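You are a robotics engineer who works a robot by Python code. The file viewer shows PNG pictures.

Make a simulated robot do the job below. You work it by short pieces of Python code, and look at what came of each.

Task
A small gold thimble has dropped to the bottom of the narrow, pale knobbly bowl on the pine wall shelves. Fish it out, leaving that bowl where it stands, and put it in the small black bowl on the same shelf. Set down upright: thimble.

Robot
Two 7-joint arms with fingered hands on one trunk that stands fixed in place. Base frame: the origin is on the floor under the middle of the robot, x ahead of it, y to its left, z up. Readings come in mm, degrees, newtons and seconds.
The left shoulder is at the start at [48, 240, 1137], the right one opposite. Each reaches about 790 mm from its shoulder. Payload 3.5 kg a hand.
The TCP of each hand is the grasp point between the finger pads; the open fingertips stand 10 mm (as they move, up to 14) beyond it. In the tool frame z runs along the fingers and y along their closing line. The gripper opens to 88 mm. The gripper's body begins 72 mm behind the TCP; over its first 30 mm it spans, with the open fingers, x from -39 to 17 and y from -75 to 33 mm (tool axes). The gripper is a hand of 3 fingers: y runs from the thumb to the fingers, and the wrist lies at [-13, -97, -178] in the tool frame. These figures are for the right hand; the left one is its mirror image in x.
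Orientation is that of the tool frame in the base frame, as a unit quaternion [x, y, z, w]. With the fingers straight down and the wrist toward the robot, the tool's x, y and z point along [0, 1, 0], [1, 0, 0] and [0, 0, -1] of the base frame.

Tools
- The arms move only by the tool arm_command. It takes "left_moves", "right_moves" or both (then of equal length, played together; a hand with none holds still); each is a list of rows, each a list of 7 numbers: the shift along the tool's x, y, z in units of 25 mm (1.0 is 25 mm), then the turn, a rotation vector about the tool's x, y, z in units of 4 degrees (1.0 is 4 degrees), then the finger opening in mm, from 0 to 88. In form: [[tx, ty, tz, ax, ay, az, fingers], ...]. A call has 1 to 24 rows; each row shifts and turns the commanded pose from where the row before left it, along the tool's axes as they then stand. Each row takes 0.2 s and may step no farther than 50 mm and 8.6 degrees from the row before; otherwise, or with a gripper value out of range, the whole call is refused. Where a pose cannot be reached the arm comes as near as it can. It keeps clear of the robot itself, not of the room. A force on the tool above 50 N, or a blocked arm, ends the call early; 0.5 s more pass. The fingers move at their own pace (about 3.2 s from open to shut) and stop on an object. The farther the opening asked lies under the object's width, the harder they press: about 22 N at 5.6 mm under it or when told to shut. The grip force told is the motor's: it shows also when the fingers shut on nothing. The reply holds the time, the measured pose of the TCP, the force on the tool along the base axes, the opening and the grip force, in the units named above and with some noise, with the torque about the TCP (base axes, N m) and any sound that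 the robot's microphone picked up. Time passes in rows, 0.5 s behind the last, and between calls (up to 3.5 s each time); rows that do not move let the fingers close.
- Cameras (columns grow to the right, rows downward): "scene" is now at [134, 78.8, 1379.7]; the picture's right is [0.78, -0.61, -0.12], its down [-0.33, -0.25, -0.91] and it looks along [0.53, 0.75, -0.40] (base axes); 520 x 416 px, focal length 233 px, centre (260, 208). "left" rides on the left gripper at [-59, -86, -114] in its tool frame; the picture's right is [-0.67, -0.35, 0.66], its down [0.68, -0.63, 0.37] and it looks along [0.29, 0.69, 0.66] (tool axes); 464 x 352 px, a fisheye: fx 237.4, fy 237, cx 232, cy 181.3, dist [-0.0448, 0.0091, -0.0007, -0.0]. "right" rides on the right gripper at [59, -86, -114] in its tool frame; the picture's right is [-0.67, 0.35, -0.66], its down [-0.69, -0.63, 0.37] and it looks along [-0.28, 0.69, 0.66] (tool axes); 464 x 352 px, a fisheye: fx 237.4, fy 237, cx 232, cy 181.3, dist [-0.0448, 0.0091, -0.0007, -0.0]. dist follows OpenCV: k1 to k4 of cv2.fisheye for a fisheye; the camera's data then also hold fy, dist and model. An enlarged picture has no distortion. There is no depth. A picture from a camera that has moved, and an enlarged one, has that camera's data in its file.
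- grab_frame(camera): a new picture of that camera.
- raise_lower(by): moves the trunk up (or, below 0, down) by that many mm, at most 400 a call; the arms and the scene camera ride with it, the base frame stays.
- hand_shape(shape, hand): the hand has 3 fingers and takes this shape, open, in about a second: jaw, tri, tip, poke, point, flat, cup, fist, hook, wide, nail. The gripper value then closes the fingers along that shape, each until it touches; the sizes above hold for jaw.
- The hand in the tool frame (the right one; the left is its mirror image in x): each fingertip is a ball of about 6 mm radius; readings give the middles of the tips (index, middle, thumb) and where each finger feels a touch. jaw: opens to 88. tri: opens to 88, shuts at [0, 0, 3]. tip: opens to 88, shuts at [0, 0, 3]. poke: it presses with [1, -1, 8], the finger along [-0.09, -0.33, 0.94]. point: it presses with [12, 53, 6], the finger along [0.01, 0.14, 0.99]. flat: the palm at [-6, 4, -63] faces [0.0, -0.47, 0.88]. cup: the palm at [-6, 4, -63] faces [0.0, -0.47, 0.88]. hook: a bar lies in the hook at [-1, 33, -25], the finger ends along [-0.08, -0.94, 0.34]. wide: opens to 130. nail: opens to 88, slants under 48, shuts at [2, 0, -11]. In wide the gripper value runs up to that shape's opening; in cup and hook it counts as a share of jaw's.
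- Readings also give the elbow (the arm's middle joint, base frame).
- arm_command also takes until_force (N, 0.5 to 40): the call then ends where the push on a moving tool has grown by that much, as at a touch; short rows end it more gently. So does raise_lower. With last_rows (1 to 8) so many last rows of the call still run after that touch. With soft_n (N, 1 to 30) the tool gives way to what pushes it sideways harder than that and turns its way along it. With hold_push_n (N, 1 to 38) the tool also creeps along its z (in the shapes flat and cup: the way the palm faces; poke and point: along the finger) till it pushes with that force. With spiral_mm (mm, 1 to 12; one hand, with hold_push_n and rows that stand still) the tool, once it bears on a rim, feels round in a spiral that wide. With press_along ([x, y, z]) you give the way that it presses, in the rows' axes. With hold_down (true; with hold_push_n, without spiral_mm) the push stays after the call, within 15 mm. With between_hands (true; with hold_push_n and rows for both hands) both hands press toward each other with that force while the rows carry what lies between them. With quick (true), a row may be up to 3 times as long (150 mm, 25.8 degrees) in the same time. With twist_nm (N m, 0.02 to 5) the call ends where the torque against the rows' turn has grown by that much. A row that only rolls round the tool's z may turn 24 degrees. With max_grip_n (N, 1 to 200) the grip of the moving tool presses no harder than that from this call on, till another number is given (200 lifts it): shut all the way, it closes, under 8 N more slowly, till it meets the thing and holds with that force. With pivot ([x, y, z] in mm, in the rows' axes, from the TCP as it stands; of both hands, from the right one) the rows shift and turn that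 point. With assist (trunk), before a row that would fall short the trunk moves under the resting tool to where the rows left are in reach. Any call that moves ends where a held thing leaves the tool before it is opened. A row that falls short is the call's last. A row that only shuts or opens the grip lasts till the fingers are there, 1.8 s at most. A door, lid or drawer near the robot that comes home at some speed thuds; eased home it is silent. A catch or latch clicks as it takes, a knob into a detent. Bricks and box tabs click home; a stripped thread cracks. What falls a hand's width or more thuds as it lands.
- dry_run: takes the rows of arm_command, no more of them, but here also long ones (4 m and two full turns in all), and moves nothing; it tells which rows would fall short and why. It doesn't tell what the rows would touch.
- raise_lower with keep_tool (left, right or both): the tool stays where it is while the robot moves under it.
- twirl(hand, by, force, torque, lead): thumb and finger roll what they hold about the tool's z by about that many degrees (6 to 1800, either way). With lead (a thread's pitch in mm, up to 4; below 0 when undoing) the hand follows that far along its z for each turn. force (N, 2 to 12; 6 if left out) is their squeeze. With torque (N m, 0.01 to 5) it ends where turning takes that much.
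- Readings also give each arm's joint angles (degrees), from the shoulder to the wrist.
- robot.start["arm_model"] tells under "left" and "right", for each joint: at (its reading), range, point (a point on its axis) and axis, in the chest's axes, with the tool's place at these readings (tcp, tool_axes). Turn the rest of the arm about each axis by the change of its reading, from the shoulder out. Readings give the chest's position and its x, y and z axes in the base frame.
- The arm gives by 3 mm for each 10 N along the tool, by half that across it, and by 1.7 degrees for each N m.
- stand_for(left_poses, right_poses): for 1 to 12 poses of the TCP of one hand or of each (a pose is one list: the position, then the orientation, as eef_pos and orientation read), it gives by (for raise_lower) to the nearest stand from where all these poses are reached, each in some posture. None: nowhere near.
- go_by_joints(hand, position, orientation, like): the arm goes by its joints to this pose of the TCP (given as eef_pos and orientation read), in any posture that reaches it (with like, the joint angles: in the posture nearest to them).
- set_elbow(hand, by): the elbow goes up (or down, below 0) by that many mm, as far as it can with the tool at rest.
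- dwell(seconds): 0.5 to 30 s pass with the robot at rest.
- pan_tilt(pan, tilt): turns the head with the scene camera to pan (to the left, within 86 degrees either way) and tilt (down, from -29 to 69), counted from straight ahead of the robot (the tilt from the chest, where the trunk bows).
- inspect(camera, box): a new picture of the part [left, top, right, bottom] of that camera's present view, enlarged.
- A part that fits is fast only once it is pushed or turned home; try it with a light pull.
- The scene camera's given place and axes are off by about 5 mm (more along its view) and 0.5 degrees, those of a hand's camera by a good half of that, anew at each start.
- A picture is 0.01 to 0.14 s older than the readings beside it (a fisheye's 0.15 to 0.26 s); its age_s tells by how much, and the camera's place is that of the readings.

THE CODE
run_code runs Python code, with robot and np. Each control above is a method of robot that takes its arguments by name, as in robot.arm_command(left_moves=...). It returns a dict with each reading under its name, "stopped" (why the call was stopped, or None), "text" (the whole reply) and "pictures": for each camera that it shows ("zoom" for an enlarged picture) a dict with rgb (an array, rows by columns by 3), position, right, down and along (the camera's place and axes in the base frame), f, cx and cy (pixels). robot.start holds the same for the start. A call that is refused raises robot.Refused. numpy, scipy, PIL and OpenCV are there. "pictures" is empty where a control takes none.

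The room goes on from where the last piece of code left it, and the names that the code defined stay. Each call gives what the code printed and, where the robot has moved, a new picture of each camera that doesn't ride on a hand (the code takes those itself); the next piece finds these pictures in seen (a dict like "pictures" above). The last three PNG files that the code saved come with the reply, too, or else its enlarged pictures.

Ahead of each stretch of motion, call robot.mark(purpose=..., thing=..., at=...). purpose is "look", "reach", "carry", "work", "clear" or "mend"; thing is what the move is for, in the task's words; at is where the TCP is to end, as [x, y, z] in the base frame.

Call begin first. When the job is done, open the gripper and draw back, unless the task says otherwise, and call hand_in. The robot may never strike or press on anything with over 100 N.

Request:
begin()

```text
The code runs in /workdir/runs/start0.
time_s: 0.0
left_eef_pos: [349.2, 439.7, 1128.7]
left_orientation: [0.708, 0.707, 0.0, 0.0]
left_contact_force: [-0.8, 0.5, 0.1]
left_moment: [0.01, 0.05, 0.02]
left_width: 87.7
left_finger_force: 0.2
left_shape: jaw
left_fingertips: [[-5.2, 49.3, 1.5], [8.5, 49.5, 3.1], [-0.2, -50.3, 0.9]]
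left_joint angles: [-20.4, 86.1, 65.8, 121.4, 128.1, -108.4, 59.1]
left_elbow: [32.2, 543.8, 1146.9]
right_eef_pos: [403.7, 35.6, 1165.9]
right_orientation: [0.707, 0.707, 0.0, -0.001]
right_contact_force: [0.1, -0.2, -0.5]
right_moment: [0.02, 0.01, -0.01]
right_width: 87.8
right_finger_force: 0.0
right_shape: jaw
right_fingertips: [[4.8, 49.4, 1.4], [-9.2, 49.8, 3.4], [-0.2, -49.7, 0.8]]
right_joint angles: [141.9, 42.9, -88.0, 109.6, -112.3, 96.4, -112.7]
right_elbow: [282.0, -263.2, 1383.3]
trunk travel left (down, up): [-217.0, 237.0]
chest position: [18.6, 2.1, 1139.7]
chest axes: [[0.9885, -0.0003, -0.151], [0.0, 1.0, -0.0017], [0.151, 0.0017, 0.9885]]
head pan, tilt: [52.3, 18.3]
at 0 s; pictures: scene
```

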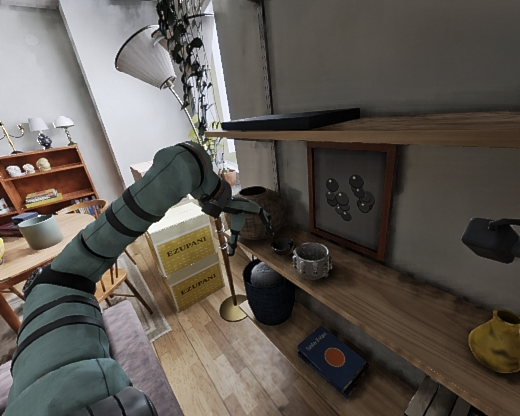

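```python
from PIL import Image
import json
print(robot.start.keys())
print(robot.start['text'])
print(robot.start['arm_model'])
def save(p,name,scale=1):
    im=Image.fromarray(p['rgb'])
    if scale!=1: im=im.resize((int(im.width*scale),int(im.height*scale)),Image.LANCZOS)
    im.save(name)
def info(p): return {k:(np.round(v,4).tolist() if not isinstance(v,str) else v) for k,v in p.items() if k!='rgb'}
r=robot.inspect(camera='scene',box=[255,215,355,295]); z0=r['pictures']['zoom']; print(info(z0), z0['rgb'].shape); save(z0,'z0.png')
r=robot.grab_frame(camera='left'); l0=r['pictures']['left']; print(info(l0)); save(l0,'l0.png',2)
r=robot.grab_frame(camera='right'); r0=r['pictures']['right']; print(info(r0)); save(r0,'r0.png',2)
```

```text
dict_keys(['stopped', 'text', 'time_s', 'left_eef_pos', 'left_orientation', 'left_contact_force', 'left_moment', 'left_width', 'left_finger_force', 'left_shape', 'left_fingertips', 'left_joint angles', 'left_elbow', 'right_eef_pos', 'right_orientation', 'right_contact_force', 'right_moment', 'right_width', 'right_finger_force', 'right_shape', 'right_fingertips', 'right_joint angles', 'right_elbow', 'trunk travel left (down, up)', 'chest position', 'chest axes', 'head pan, tilt', 'pictures', 'arm_model'])
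time_s: 0.0
left_eef_pos: [349.2, 439.7, 1128.7]
left_orientation: [0.708, 0.707, 0.0, 0.0]
left_contact_force: [-0.8, 0.5, 0.1]
left_moment: [0.01, 0.05, 0.02]
left_width: 87.7
left_finger_force: 0.2
left_shape: jaw
left_fingertips: [[-5.2, 49.3, 1.5], [8.5, 49.5, 3.1], [-0.2, -50.3, 0.9]]
left_joint angles: [-20.4, 86.1, 65.8, 121.4, 128.1, -108.4, 59.1]
left_elbow: [32.2, 543.8, 1146.9]
right_eef_pos: [403.7, 35.6, 1165.9]
right_orientation: [0.707, 0.707, 0.0, -0.001]
right_contact_force: [0.1, -0.2, -0.5]
right_moment: [0.02, 0.01, -0.01]
right_width: 87.8
right_finger_force: 0.0
right_shape: jaw
right_fingertips: [[4.8, 49.4, 1.4], [-9.2, 49.8, 3.4], [-0.2, -49.7, 0.8]]
right_joint angles: [141.9, 42.9, -88.0, 109.6, -112.3, 96.4, -112.7]
right_elbow: [282.0, -263.2, 1383.3]
trunk travel left (down, up): [-217.0, 237.0]
chest position: [18.6, 2.1, 1139.7]
chest axes: [[0.9885, -0.0003, -0.151], [0.0, 1.0, -0.0017], [0.151, 0.0017, 0.9885]]
head pan, tilt: [52.3, 18.3]
{'left': {'at': [-20.38, 86.12, 65.8, 121.35, 128.06, -108.37, 59.07], 'range': [[-66.0, 170.0], [-23.0, 147.0], [-147.0, 147.0], [2.0, 144.0], [-164.0, 164.0], [-164.0, 164.0], [-172.0, 172.0]], 'point': [[37.4, 171.1, 1.2], [30.5, 238.1, 2.5], [19.1, 327.6, -1.5], [12.3, 539.9, 9.9], [78.5, 528.3, 78.4], [203.9, 447.7, 203.2], [243.3, 447.8, 164.8]], 'axis': [[0.0009, -0.9548, -0.2971], [0.9381, 0.1037, -0.3306], [0.1254, -0.9911, 0.0448], [0.7232, 0.0604, -0.688], [-0.6452, 0.4144, -0.6419], [-0.8767, -0.4441, -0.1846], [-0.7165, -0.0018, 0.6976]], 'slides': [False, False, False, False, False, False, False], 'tcp': [326.7, 435.5, 42.2], 'tool_axes': [[0.0004, 1.0, 0.003], [0.9883, -0.0009, 0.1524], [0.1524, 0.0029, -0.9883]]}, 'right': {'at': [141.94, 42.87, -88.04, 109.58, -112.3, 96.39, -112.71],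 'range': [[-66.0, 170.0], [-23.0, 147.0], [-147.0, 147.0], [2.0, 144.0], [-164.0, 164.0], [-164.0, 164.0], [-172.0, 172.0]], 'point': [[37.5, -175.0, 0.6], [49.7, -231.9, 34.6], [99.8, -250.5, 107.5], [223.5, -265.8, 279.9], [244.5, -172.4, 284.9], [252.3, 18.2, 247.4], [291.7, 18.4, 208.9]], 'axis': [[-0.0004, -0.9558, 0.2939], [0.7887, -0.181, -0.5876], [0.5539, -0.2055, 0.8068], [-0.7973, 0.148, 0.5851], [0.0401, 0.9803, -0.1933], [-0.2005, 0.337, -0.9199], [0.7156, 0.0031, -0.6985]], 'slides': [False, False, False, False, False, False, False], 'tcp': [374.9, 31.5, 86.2], 'tool_axes': [[-0.0011, 1.0, 0.0032], [0.9885, 0.0006, 0.1511], [0.1511, 0.0034, -0.9885]]}}
{'position': [134.0, 78.8, 1379.7], 'right': [0.7816, -0.6124, -0.1184], 'down': [-0.3331, -0.2494, -0.9093], 'along': [0.5274, 0.7502, -0.3989], 'f': 1213.1, 'cx': 26.0, 'cy': -36.4, 'age_s': 0.032} (416, 520, 3)
{'position': [261.7, 381.6, 1242.7], 'right': [-0.3505, -0.6713, -0.6531], 'down': [-0.6299, 0.685, -0.3662], 'along': [0.6932, 0.2831, -0.6629], 'f': 237.4, 'cx': 232.0, 'cy': 181.3, 'fy': 237.0, 'dist': [-0.0448, 0.0091, -0.0007, -0.0], 'model': 'fisheye', 'age_s': 0.218}
{'position': [317.9, 94.2, 1281.2], 'right': [0.3504, -0.6704, 0.654], 'down': [-0.6287, -0.686, -0.3664], 'along': [0.6942, -0.2829, -0.6618], 'f': 237.4, 'cx': 232.0, 'cy': 181.3, 'fy': 237.0, 'dist': [-0.0448, 0.0091, -0.0007, -0.0], 'model': 'fisheye', 'age_s': 0.207}
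at 0 s; pictures: z0.png, l0.png, r0.png
```

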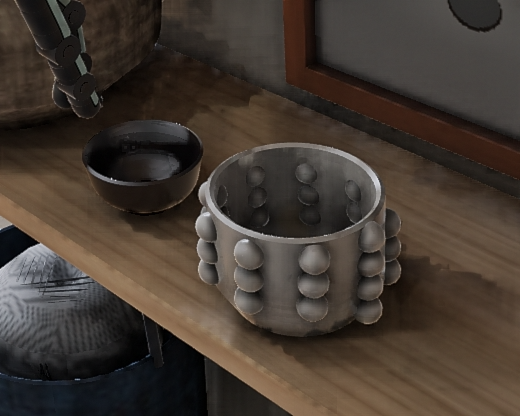

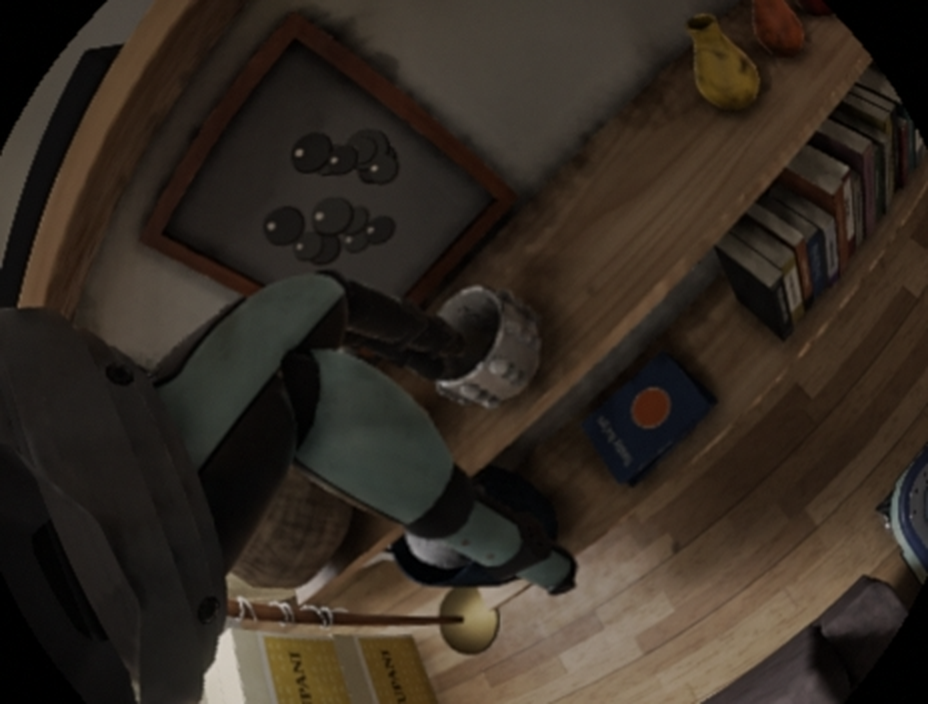

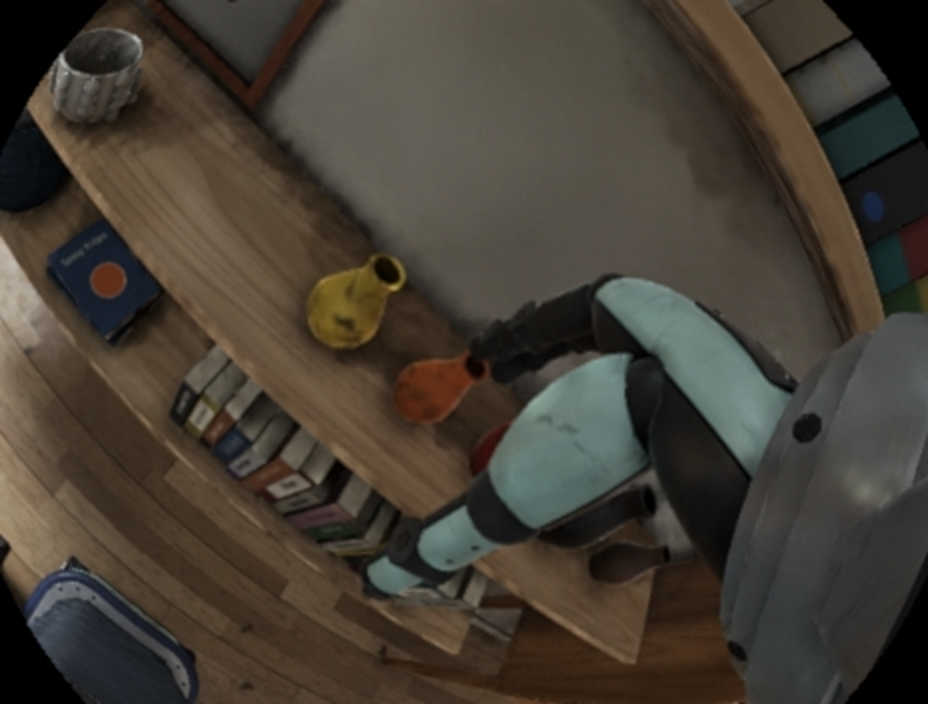

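```python
r=robot.inspect(camera='left',box=[205,135,285,210]); zl=r['pictures']['zoom']; print(info(zl), zl['rgb'].shape); save(zl,'zl.png',2)
r=robot.inspect(camera='right',box=[10,0,90,70]); zr=r['pictures']['zoom']; print(info(zr), zr['rgb'].shape); save(zr,'zr.png',2)
s0=robot.grab_frame(camera='scene')['pictures']['scene']; save(s0,'s0.png',2.5)
```

```text
{'position': [261.7, 381.6, 1242.7], 'right': [-0.3505, -0.6713, -0.6531], 'down': [-0.6299, 0.685, -0.3662], 'along': [0.6932, 0.2831, -0.6629], 'f': 1338.1, 'cx': 154.7, 'cy': 283.7, 'age_s': 0.218} (464, 464, 3)
{'position': [317.9, 94.2, 1281.2], 'right': [0.3504, -0.6704, 0.654], 'down': [-0.6287, -0.686, -0.3664], 'along': [0.6942, -0.2829, -0.6618], 'f': 302.3, 'cx': 648.1, 'cy': 648.1, 'age_s': 0.207} (464, 464, 3)
at 0 s; pictures: zl.png, zr.png, s0.png
```

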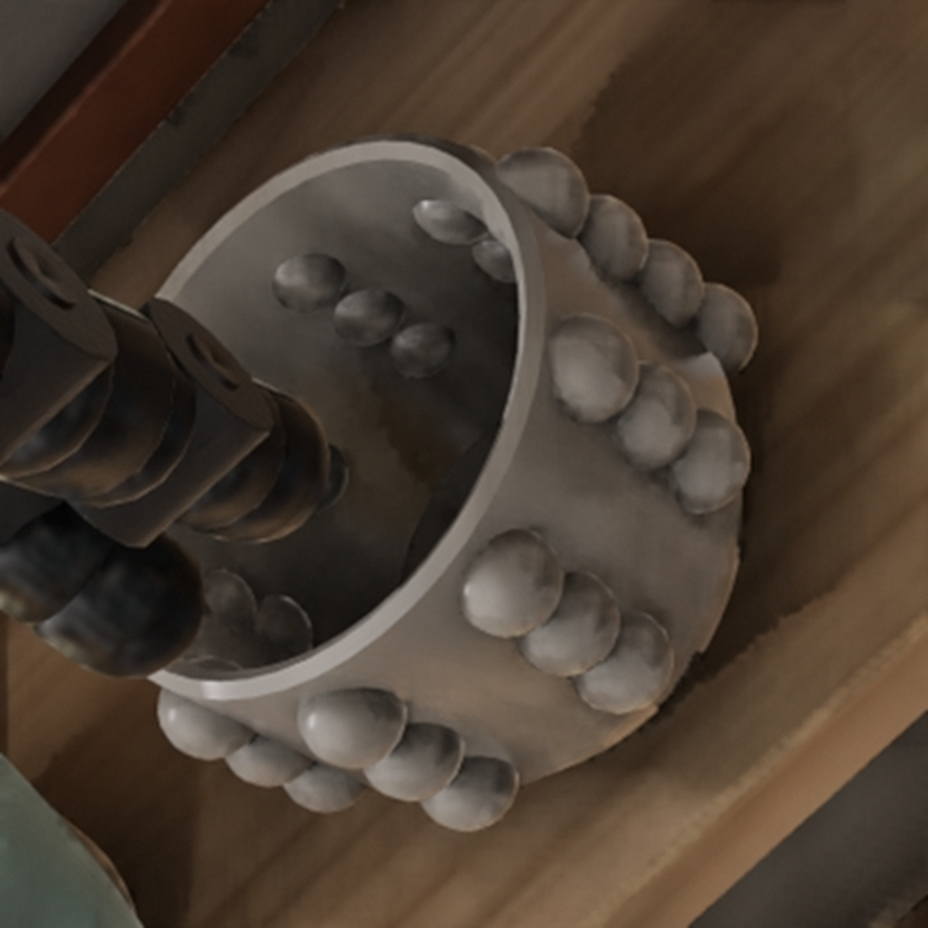

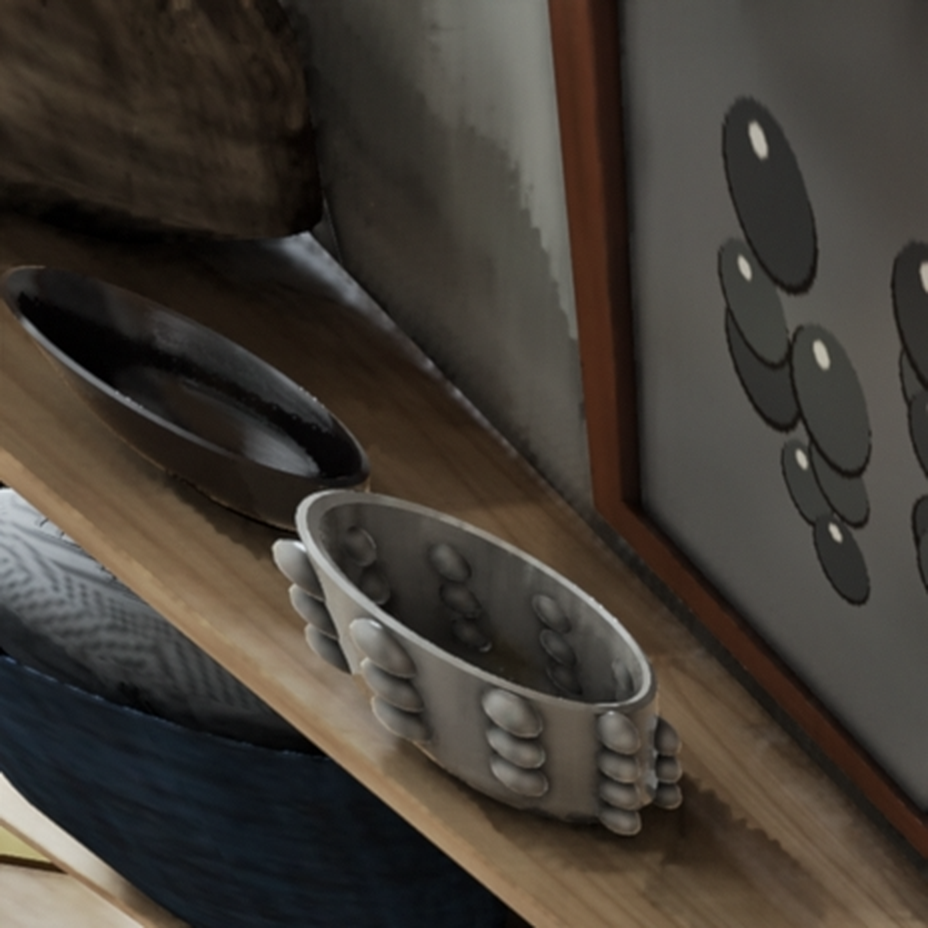

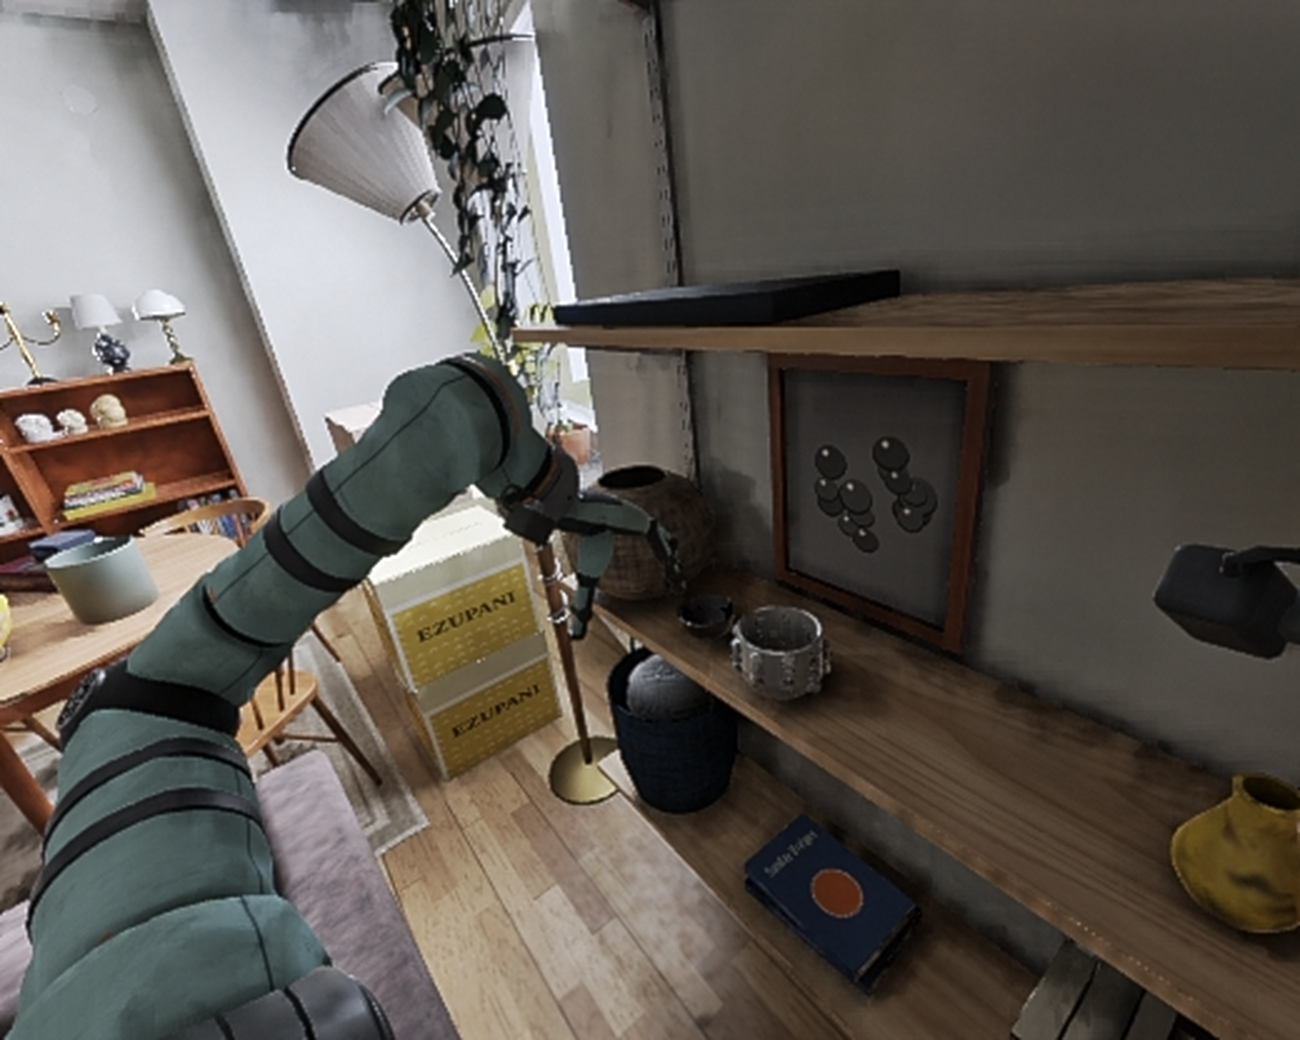

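```python
import cv2
from scipy.optimize import least_squares
from scipy.spatial.transform import Rotation as Rot
def camR(p): return np.array([p['right'],p['down'],p['along']],float)
def proj(p,X):
    X=np.atleast_2d(np.array(X,float)); c=(X-np.array(p['position']))@camR(p).T
    if p.get('model')=='fisheye':
        r=np.hypot(c[:,0],c[:,1]); th=np.arctan2(r,c[:,2]); k=p['dist']
        td=th*(1+k[0]*th**2+k[1]*th**4+k[2]*th**6+k[3]*th**8)
        return np.c_[p['cx']+p['f']*td*c[:,0]/r, p['cy']+p['fy']*td*c[:,1]/r]
    return np.c_[p['cx']+p['f']*c[:,0]/c[:,2], p['cy']+p['f']*c[:,1]/c[:,2]]
def ray(p,uv):
    u,v=uv
    if p.get('model')=='fisheye':
        a=(u-p['cx'])/p['f']; b=(v-p['cy'])/p['fy']; td=np.hypot(a,b); th=td; k=p['dist']
        for i in range(20): th=td/(1+k[0]*th**2+k[1]*th**4+k[2]*th**6+k[3]*th**8)
        d=np.array([np.sin(th)*a/td,np.sin(th)*b/td,np.cos(th)])
    else:
        d=np.array([(u-p['cx'])/p['f'],(v-p['cy'])/p['f'],1.]); d/=np.linalg.norm(d)
    return np.array(p['position'],float), d@camR(p)
def onplane(p,uv,val,ax=2):
    o,d=ray(p,uv); return o+d*(val-o[ax])/d[ax]
def tri(obs):
    A=np.zeros((3,3)); b=np.zeros(3); rs=[]
    for p,uv in obs:
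        o,d=ray(p,uv); M=np.eye(3)-np.outer(d,d); A+=M; b+=M@o; rs.append((o,M))
    X=np.linalg.solve(A,b); return X,[round(float(np.linalg.norm(M@(X-o))),1) for o,M in rs]
def fitcircle(obs,x0):
    def res(x):
        out=[]
        for p,pts in obs:
            for uv in pts:
                P=onplane(p,uv,x[2]); out.append(np.hypot(P[0]-x[0],P[1]-x[1])-x[3])
        return out
    s=least_squares(res,x0); return s.x,np.round(s.fun,1)
rim=[(z0,[(206,192),(300,143),(386,195),(295,244),(235,157),(360,160),(230,228),(360,228)]),
 (zl,np.array([(160,290),(250,195),(390,141),(490,182),(541,290),(520,440),(440,572),(330,668),(230,698),(155,682)])/2),
 (zr,np.array([(297,520),(340,490),(450,515),(570,580),(655,685),(610,710),(500,690),(400,642),(320,570)])/2)]
print(fitcircle(rim,[550,500,950,55]))
blk=[(z0,[(82,155),(143,120),(203,150),(140,187),(100,131),(185,128),(100,178),(185,174)]),
 (zr,np.array([(2,285),(35,265),(150,300),(270,365),(368,470),(330,490),(200,455),(80,378)])/2)]
print(fitcircle(blk,[550,650,900,50]))
for nm,box in [('za',[195,100,320,200]),('zb',[380,100,520,212]),('zc',[290,220,420,324])]:
    globals()[nm]=robot.inspect(camera='scene',box=box)['pictures']['zoom']; save(globals()[nm],nm+'.png',2)
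```

```text
(array([588.75904068, 490.42629365, 958.30051145,  51.55223122]), array([ -4.3,  -8.3,   6. ,   7.4, -11.4,  -1.7,   3.2,   7.6,  -1.2,
        -1.7,  -2.7,  -3.1,  -1.3,  -0. ,  -0.2,   0.5,   0.5,   0.5,
         0.4,   5.4,   9.3,   9.4,   0.3,  -6.5,  -4.6,  -1.6,  -2. ]))
(array([567.42663215, 589.69652175, 951.96229964,  39.58121471]), array([ 1.4, -8.5, -1.5,  6.9, -3.8, -7.5,  4.7,  3.2, -3.9,  2.5,  7.2,
        9.3,  2.7, -1.9, -2.8, -8. ]))
at 0 s; pictures: za.png, zb.png, zc.png
```

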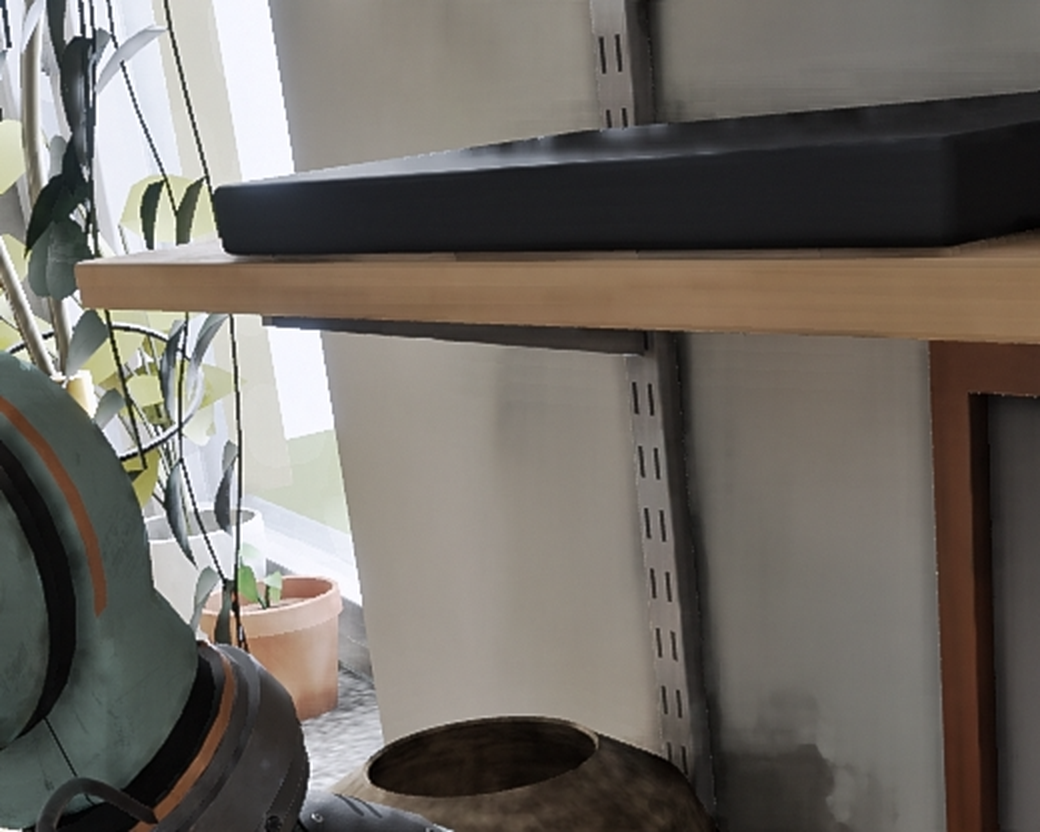

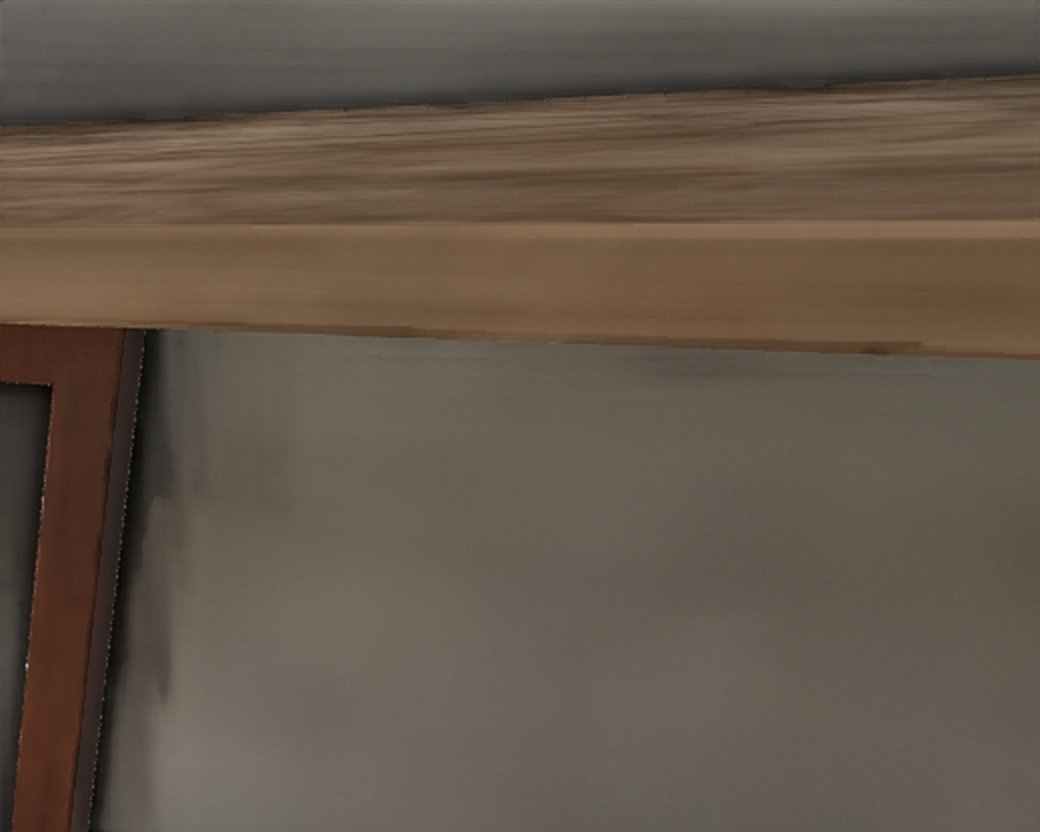

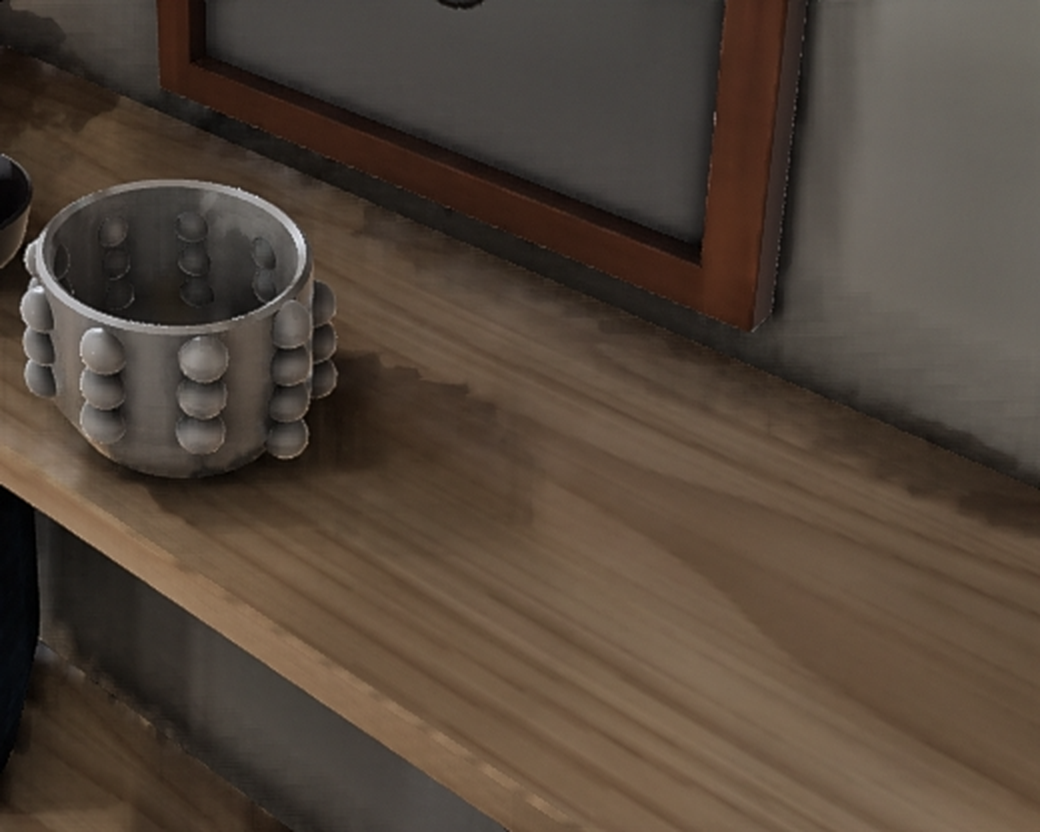

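```python
print('frame BR',tri([(zc,(376,166)),(l0,(258,101.5)),(r0,(125,54))]))
print('frame BL',tri([(zc,(80,46)),(zr,(298.5,256))]))
def fitline(obs,x0):
    # x = a + b*(y-450), z = c
    def res(x):
        out=[]
        for p,pts in obs:
            for uv in pts:
                o,d=ray(p,uv); dl=np.array([x[1],1,0]); n=np.cross(d,dl); n/=np.linalg.norm(n)
                out.append((np.array([x[0],450,x[2]])-o)@n)
        return out
    s=least_squares(res,x0); return s.x,np.round(s.fun,1)
print('shelf front top',fitline([(zc,np.array([(0,447),(200,575),(570,825)])/2),(zl,np.array([(928,615),(750,760),(560,915)])/2),(zr,np.array([(0,450),(300,715),(550,925)])/2)],[500,0,880]))
print('shelf front bot',fitline([(zc,np.array([(0,483),(200,615),(505,830)])/2),(zl,np.array([(928,712),(690,925)])/2),(zr,np.array([(10,488),(325,755),(525,925)])/2)],[500,0,860]))
print('shelf back',fitline([(zc,np.array([(130,100),(740,360),(1040,487)])/2),(zl,np.array([(345,5),(95,275)])/2),(zr,np.array([(340,270),(590,520)])/2)],[750,0,880]))
for nm,cam,box in [('zd','left',[0,0,160,160]),('ze','right',[310,0,464,170])]:
    globals()[nm]=robot.inspect(camera=cam,box=box)['pictures']['zoom']; save(globals()[nm],nm+'.png',2); print(info(globals()[nm]))
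```

```text
frame BR (array([771.72858957, 358.58820836, 889.39399163]), [9.7, 2.1, 8.4])
frame BL (array([727.15943492, 609.42642404, 924.30284315]), [5.8, 5.8])
shelf front top (array([5.24270370e+02, 2.02316540e-02, 8.84791476e+02]), array([ 3.5,  0.8,  0.2,  0.2, -1.5, -3.4, -0.2,  1.5, -0.9]))
shelf front bot (array([5.32399122e+02, 9.93970435e-03, 8.51734877e+02]), array([ 1.1, -0.9,  0.2, -0.3, -0.3, -0.2, -0. ,  0.3]))
shelf back (array([7.98535768e+02, 8.56186251e-03, 8.52204962e+02]), array([ 4.5,  1.6,  0.4, -1.2, -1.7,  1.4, -5. ]))
{'position': [261.7, 381.6, 1242.7], 'right': [-0.3505, -0.6713, -0.6531], 'down': [-0.6299, 0.685, -0.3662], 'along': [0.6932, 0.2831, -0.6629], 'f': 226.3, 'cx': 485.0, 'cy': 485.0, 'age_s': 0.218}
{'position': [317.9, 94.2, 1281.2], 'right': [0.3504, -0.6704, 0.654], 'down': [-0.6287, -0.686, -0.3664], 'along': [0.6942, -0.2829, -0.6618], 'f': 221.5, 'cx': -11.2, 'cy': 474.8, 'age_s': 0.207}
at 0 s; pictures: zd.png, ze.png
```

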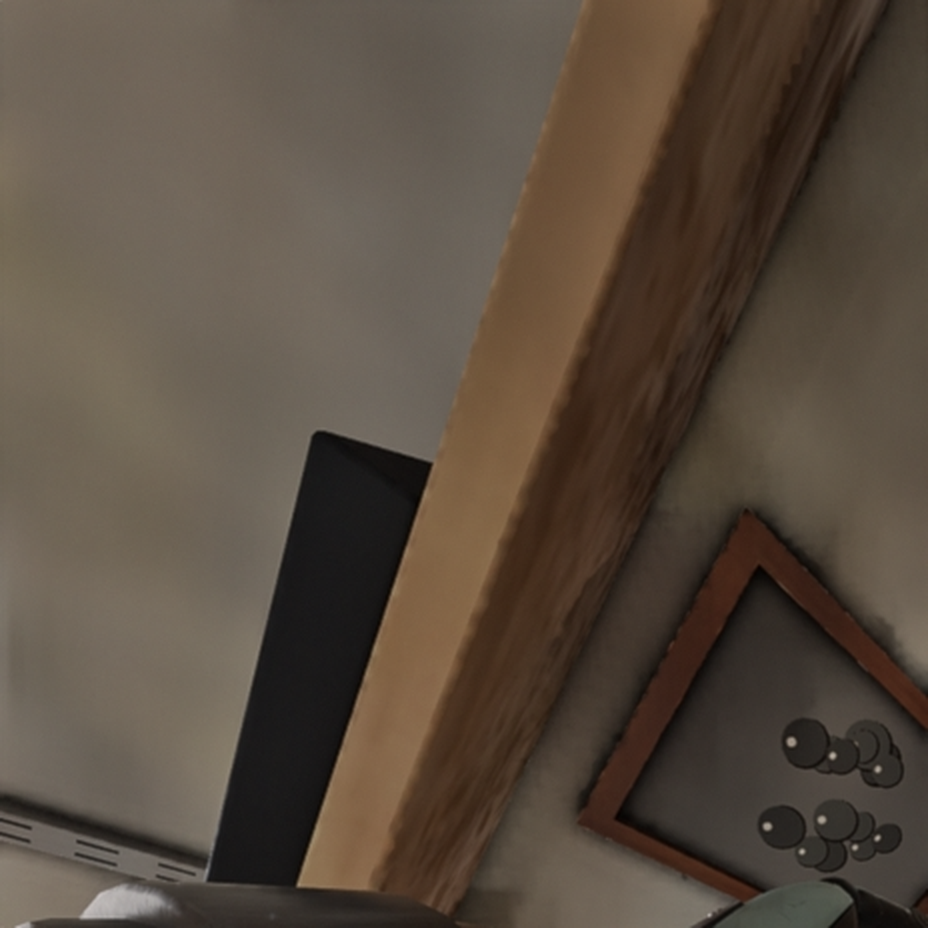

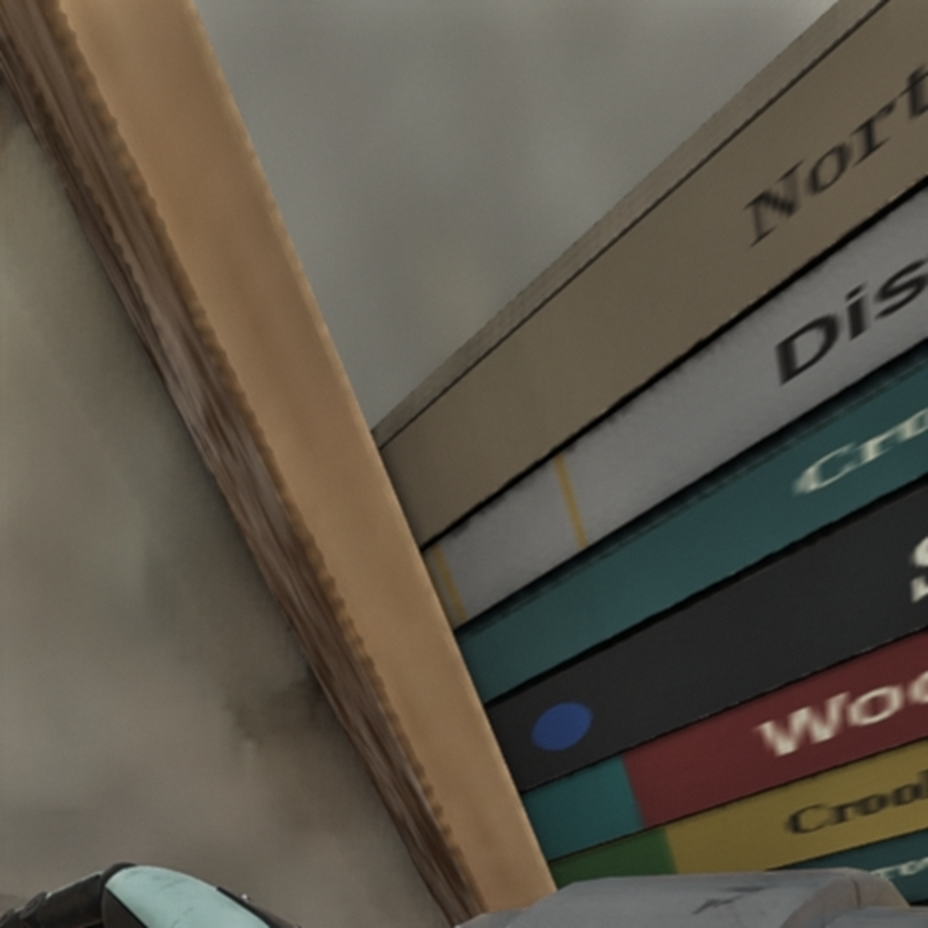

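```python
print('upper front bot',fitline([(za,np.array([(85,308),(1030,343)])/2),(zb,np.array([(0,323),(1030,359)])/2),(zd,np.array([(715,5),(565,400),(385,880)])/2),(ze,np.array([(55,0),(250,420),(475,910)])/2)],[520,0,1300]))
print('upper front top',fitline([(za,np.array([(80,264),(1030,258)])/2),(zb,np.array([(0,227),(1030,221)])/2),(zd,np.array([(582,0),(440,440),(300,880)])/2),(ze,np.array([(193,0),(372,435),(555,890)])/2)],[520,0,1300]))
print('upper back bot',fitline([(zd,np.array([(890,0),(660,485),(455,915)])/2),(ze,np.array([(0,80),(215,470),(450,920)])/2)],[760,0,1300]))
print('frame TR', tri([(zd,(374,255)),(l0,(145,6))]), onplane(zd,(374,255),750,0), onplane(zd,(290,410),750,0))
help(robot.dry_run)
print([a for a in dir(robot) if not a.startswith('_')])
```

```text
upper front bot (array([ 5.23960055e+02, -3.30248737e-04,  1.29995409e+03]), array([ 2.9,  0.4, -0.2, -1.2,  0.2,  1.5,  4.8, -4.5, -3.4, -0.2]))
upper front top (array([5.24187522e+02, 6.99737897e-03, 1.31959720e+03]), array([ 4. , -0. , -1. , -2.1,  0.8,  1.2,  2.5, -2.3, -2.2, -0.9]))
upper back bot (array([8.54100860e+02, 4.97626893e-02, 1.30782114e+03]), array([ 0.3,  0.3, -0.4,  1.9, -1.8, -0.3]))
frame TR (array([ 261.7,  381.6, 1242.7]), [0.0, 0.0]) [ 750.          354.40776607 1252.31227538] [ 750.          638.94664291 1251.31184695]
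Help on function call in module __main__:

call(**given)

['Refused', 'start']
at 0 s; pictures: none, as the robot has not moved
```

```python
zh=robot.inspect(camera='scene',box=[180,170,292,260])['pictures']['zoom']
def bright(p,name,scale=2,g=0.6):
    a=(255*(p['rgb']/255.)**g).astype(np.uint8); Image.fromarray(a).resize((int(a.shape[1]*scale),int(a.shape[0]*scale)),Image.LANCZOS).save(name)
bright(zh,'zh.png')
zw=robot.inspect(camera='scene',box=[120,125,295,265])['pictures']['zoom']; bright(zw,'zw.png')
zk=robot.inspect(camera='scene',box=[255,220,342,290])['pictures']['zoom']; bright(zk,'zk.png')
R0=np.array([[0,1,0],[1,0,0],[0,0,-1.]]).T
def Ryaw(yaw,pitch=0,roll=0): return Rot.from_euler('z',yaw,degrees=True).as_matrix()@R0@Rot.from_euler('x',pitch,degrees=True).as_matrix()@Rot.from_euler('y',roll,degrees=True).as_matrix()
def q(R): return Rot.from_matrix(R).as_quat().tolist()
for yaw in [0,20,40,60]:
    print(yaw, robot.stand_for(left_poses=[[589,490,890]+q(Ryaw(yaw)),[590,615,890]+q(Ryaw(yaw)),[589,490,1010]+q(Ryaw(yaw))])['text'])
```

```text
0 by: -200.0
20 by: -100.0
40 by: -100.0
60 by: -100.0
at 0 s; pictures: scene, zh.png, zw.png, zk.png
```

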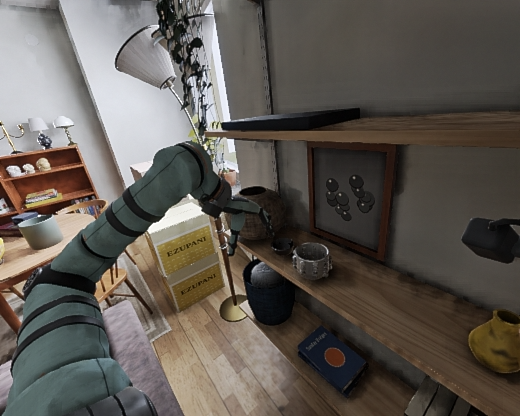

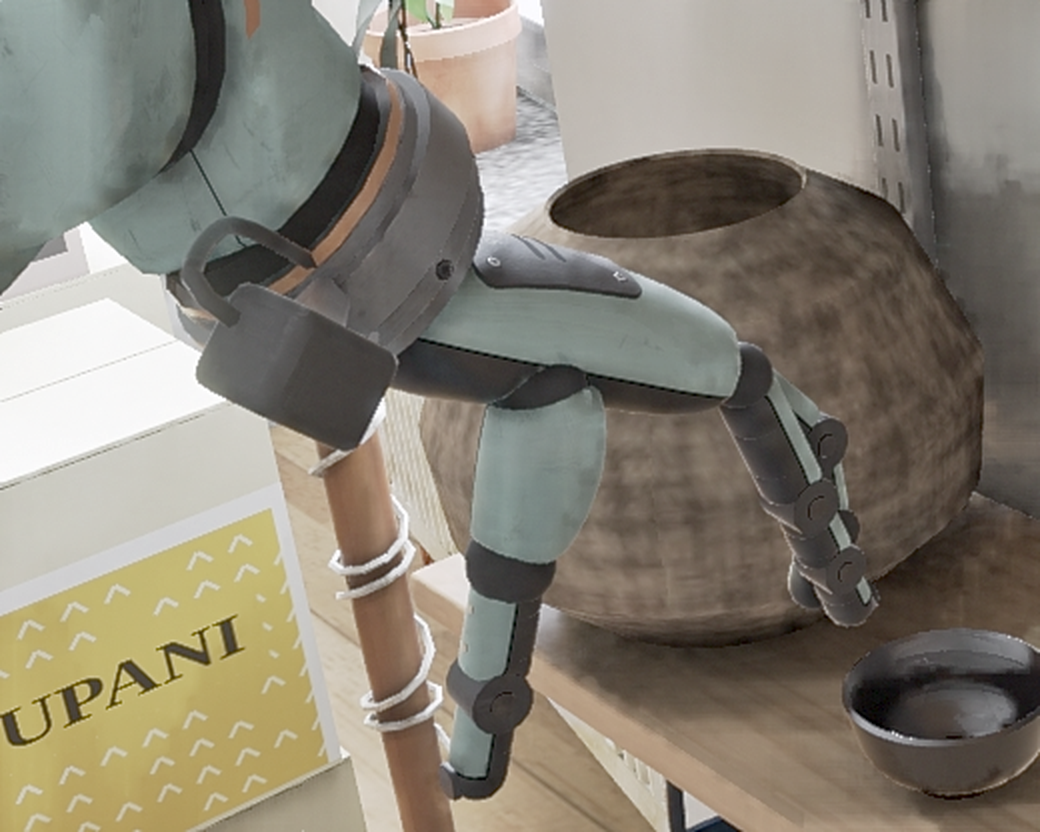

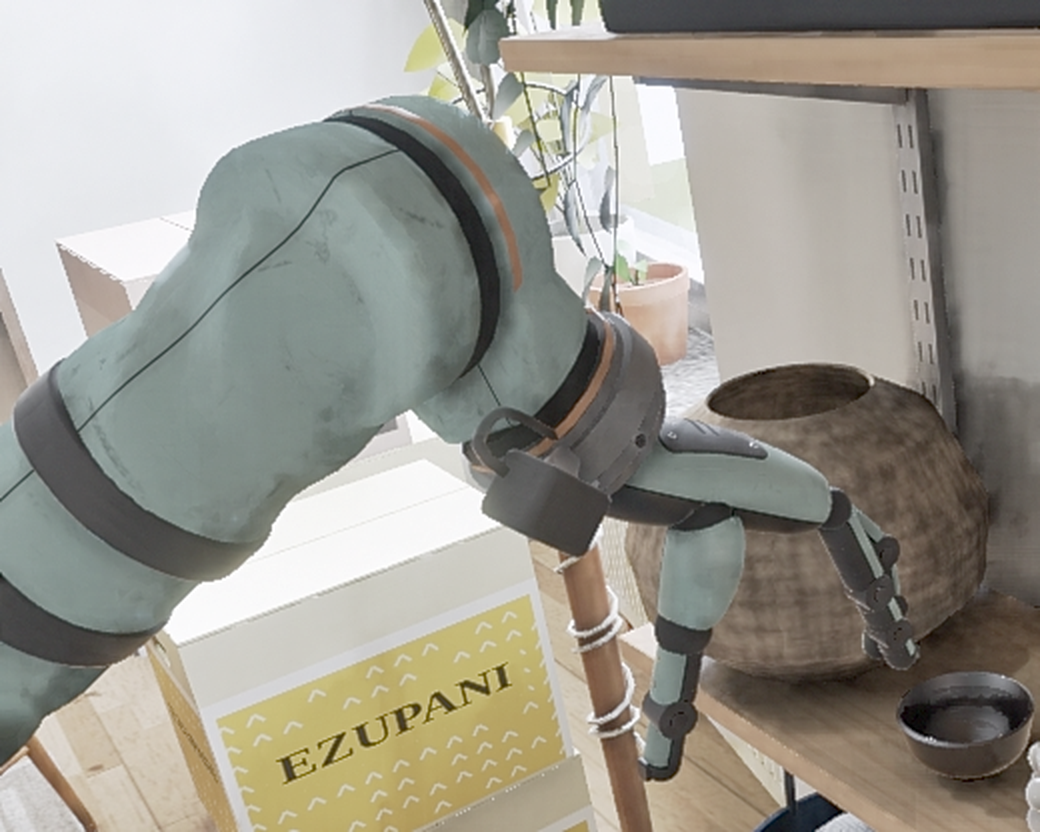

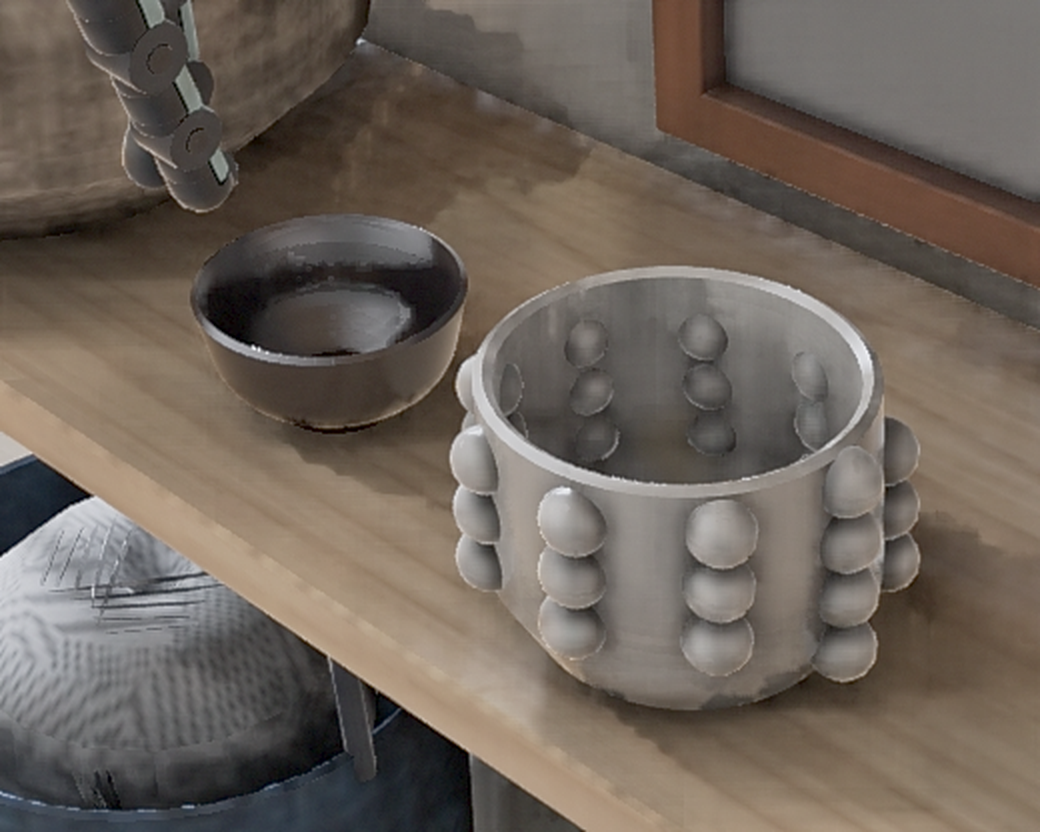

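```python
st=robot.start; P=np.array(st['left_eef_pos']); R=Rot.from_quat(st['left_orientation']).as_matrix()
def totool(p,uv,P,R,x=0):
    o,d=ray(p,uv); o=R.T@(o-P); d=R.T@d; return np.round(o+d*(x-o[0])/d[0],1)
for nm,uv,x in [('thumb tip',(476,775),0),('thumb IP',(495,700),0),('thumb MCP',(510,570),-3),('thumb MCP back',(465,570),-3),('thenar back',(485,410),-5),('thenar front',(605,420),-5),('idx MCP',(748,375),-11),('idx PIP',(810,505),-9),('idx DIP',(835,570),-7),('idx tip',(850,603),-5),('mid PIP',(828,442),5),('palm under',(680,412),-10),('flange low',(400,355),-25),('flange under',(170,290),0)]:
    print(nm,totool(zh,np.array(uv)/2,P,R,x))
for nm,uv,x in [('wrist top',(400,97),13),('wrist front',(548,230),13),('wrist bk',(230,150),13),('flange front',(665,390),13),('cam low',(585,555),-59),('cam bk',(482,510),-59)]:
    print(nm,totool(zw,np.array(uv)/2,P,R,x))
print(2*proj(zh,P+np.array(st['left_fingertips'])@R.T))
# per-camera circle sizes
for z in [950,958,966]:
    for p,pts in rim:
        Pp=np.array([onplane(p,uv,z) for uv in pts]); s=least_squares(lambda x:np.hypot(Pp[:,0]-x[0],Pp[:,1]-x[1])-x[2],[589,490,50]); print(z,np.round(s.x,1),np.round(np.abs(s.fun).max(),1))
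for z in [910,920,930]:
    for p,pts in blk:
        Pp=np.array([onplane(p,uv,z) for uv in pts]); s=least_squares(lambda x:np.hypot(Pp[:,0]-x[0],Pp[:,1]-x[1])-x[2],[589,600,50]); print(z,np.round(s.x,1),np.round(np.abs(s.fun).max(),1))
```

```text
thumb tip [  0.  -45.3  10.7]
thumb IP [  0.  -37.5  -4.6]
thumb MCP [ -3.  -29.8 -34.4]
thumb MCP back [ -3. -40. -39.]
thenar back [ -5.  -29.8 -72.4]
thenar front [ -5.   -2.3 -59.4]
idx MCP [-11.   31.6 -59. ]
idx PIP [ -9.   45.5 -20.3]
idx DIP [-7.  52.   0.4]
idx tip [-5.  56.8 12.4]
mid PIP [  5.   63.3 -25. ]
palm under [-10.   13.4 -56.7]
flange low [-25.  -55.3 -99.5]
flange under [   0.   -85.8 -116.9]
wrist top [  13.   -75.2 -213.3]
wrist front [  13.   -40.8 -169.1]
wrist bk [  13.  -121.4 -208.5]
flange front [  13.   -11.9 -110.3]
cam low [ -59.   -82.2 -102. ]
cam bk [ -59.  -105.9 -123.7]
[[821.91770448 575.79509138]
 [786.78779408 562.54118479]
 [448.8611569  747.34386441]]
950 [594.5 489.   51.6] 1.0
950 [597.4 495.   52.2] 0.9
950 [599.9 506.8  54.3] 3.1
958 [585.9 481.4  50.6] 1.0
958 [588.2 491.9  50.8] 0.9
958 [593.1 496.8  53. ] 3.0
966 [577.4 473.8  49.6] 1.0
966 [579.  488.8  49.3] 0.9
966 [586.3 486.8  51.7] 2.9
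910 [603.1 635.4  42.3] 0.9
910 [606.9 656.7  45.2] 3.9
920 [593.1 623.5  41.4] 0.9
920 [599.1 641.5  44. ] 3.8
930 [583.1 611.7  40.5] 0.8
930 [591.4 626.4  42.8] 3.7
at 0 s; pictures: none, as the robot has not moved
```

```python
for yaw in [-30,0,30,45,60,90,120]:
    out=[]
    for e in [0,20,40,60]:
        out.append(robot.stand_for(left_poses=[[595+.8*e,625+.6*e,890]+q(Ryaw(yaw)),[595+.8*e,625+.6*e,990]+q(Ryaw(yaw))])['text'])
    out.append(robot.stand_for(left_poses=[[589,490,890]+q(Ryaw(yaw)),[589,490,1020]+q(Ryaw(yaw))])['text'])
    print(yaw,out)
```

```text
-30 ['by: None', 'by: None', 'by: None', 'by: None', 'by: -100.0']
0 ['by: None', 'by: None', 'by: None', 'by: None', 'by: -100.0']
30 ['by: -100.0', 'by: None', 'by: None', 'by: None', 'by: -100.0']
45 ['by: -100.0', 'by: None', 'by: None', 'by: None', 'by: -100.0']
60 ['by: -100.0', 'by: None', 'by: None', 'by: None', 'by: -100.0']
90 ['by: None', 'by: None', 'by: None', 'by: None', 'by: -200.0']
120 ['by: None', 'by: None', 'by: None', 'by: None', 'by: None']
at 0 s; pictures: scene
```

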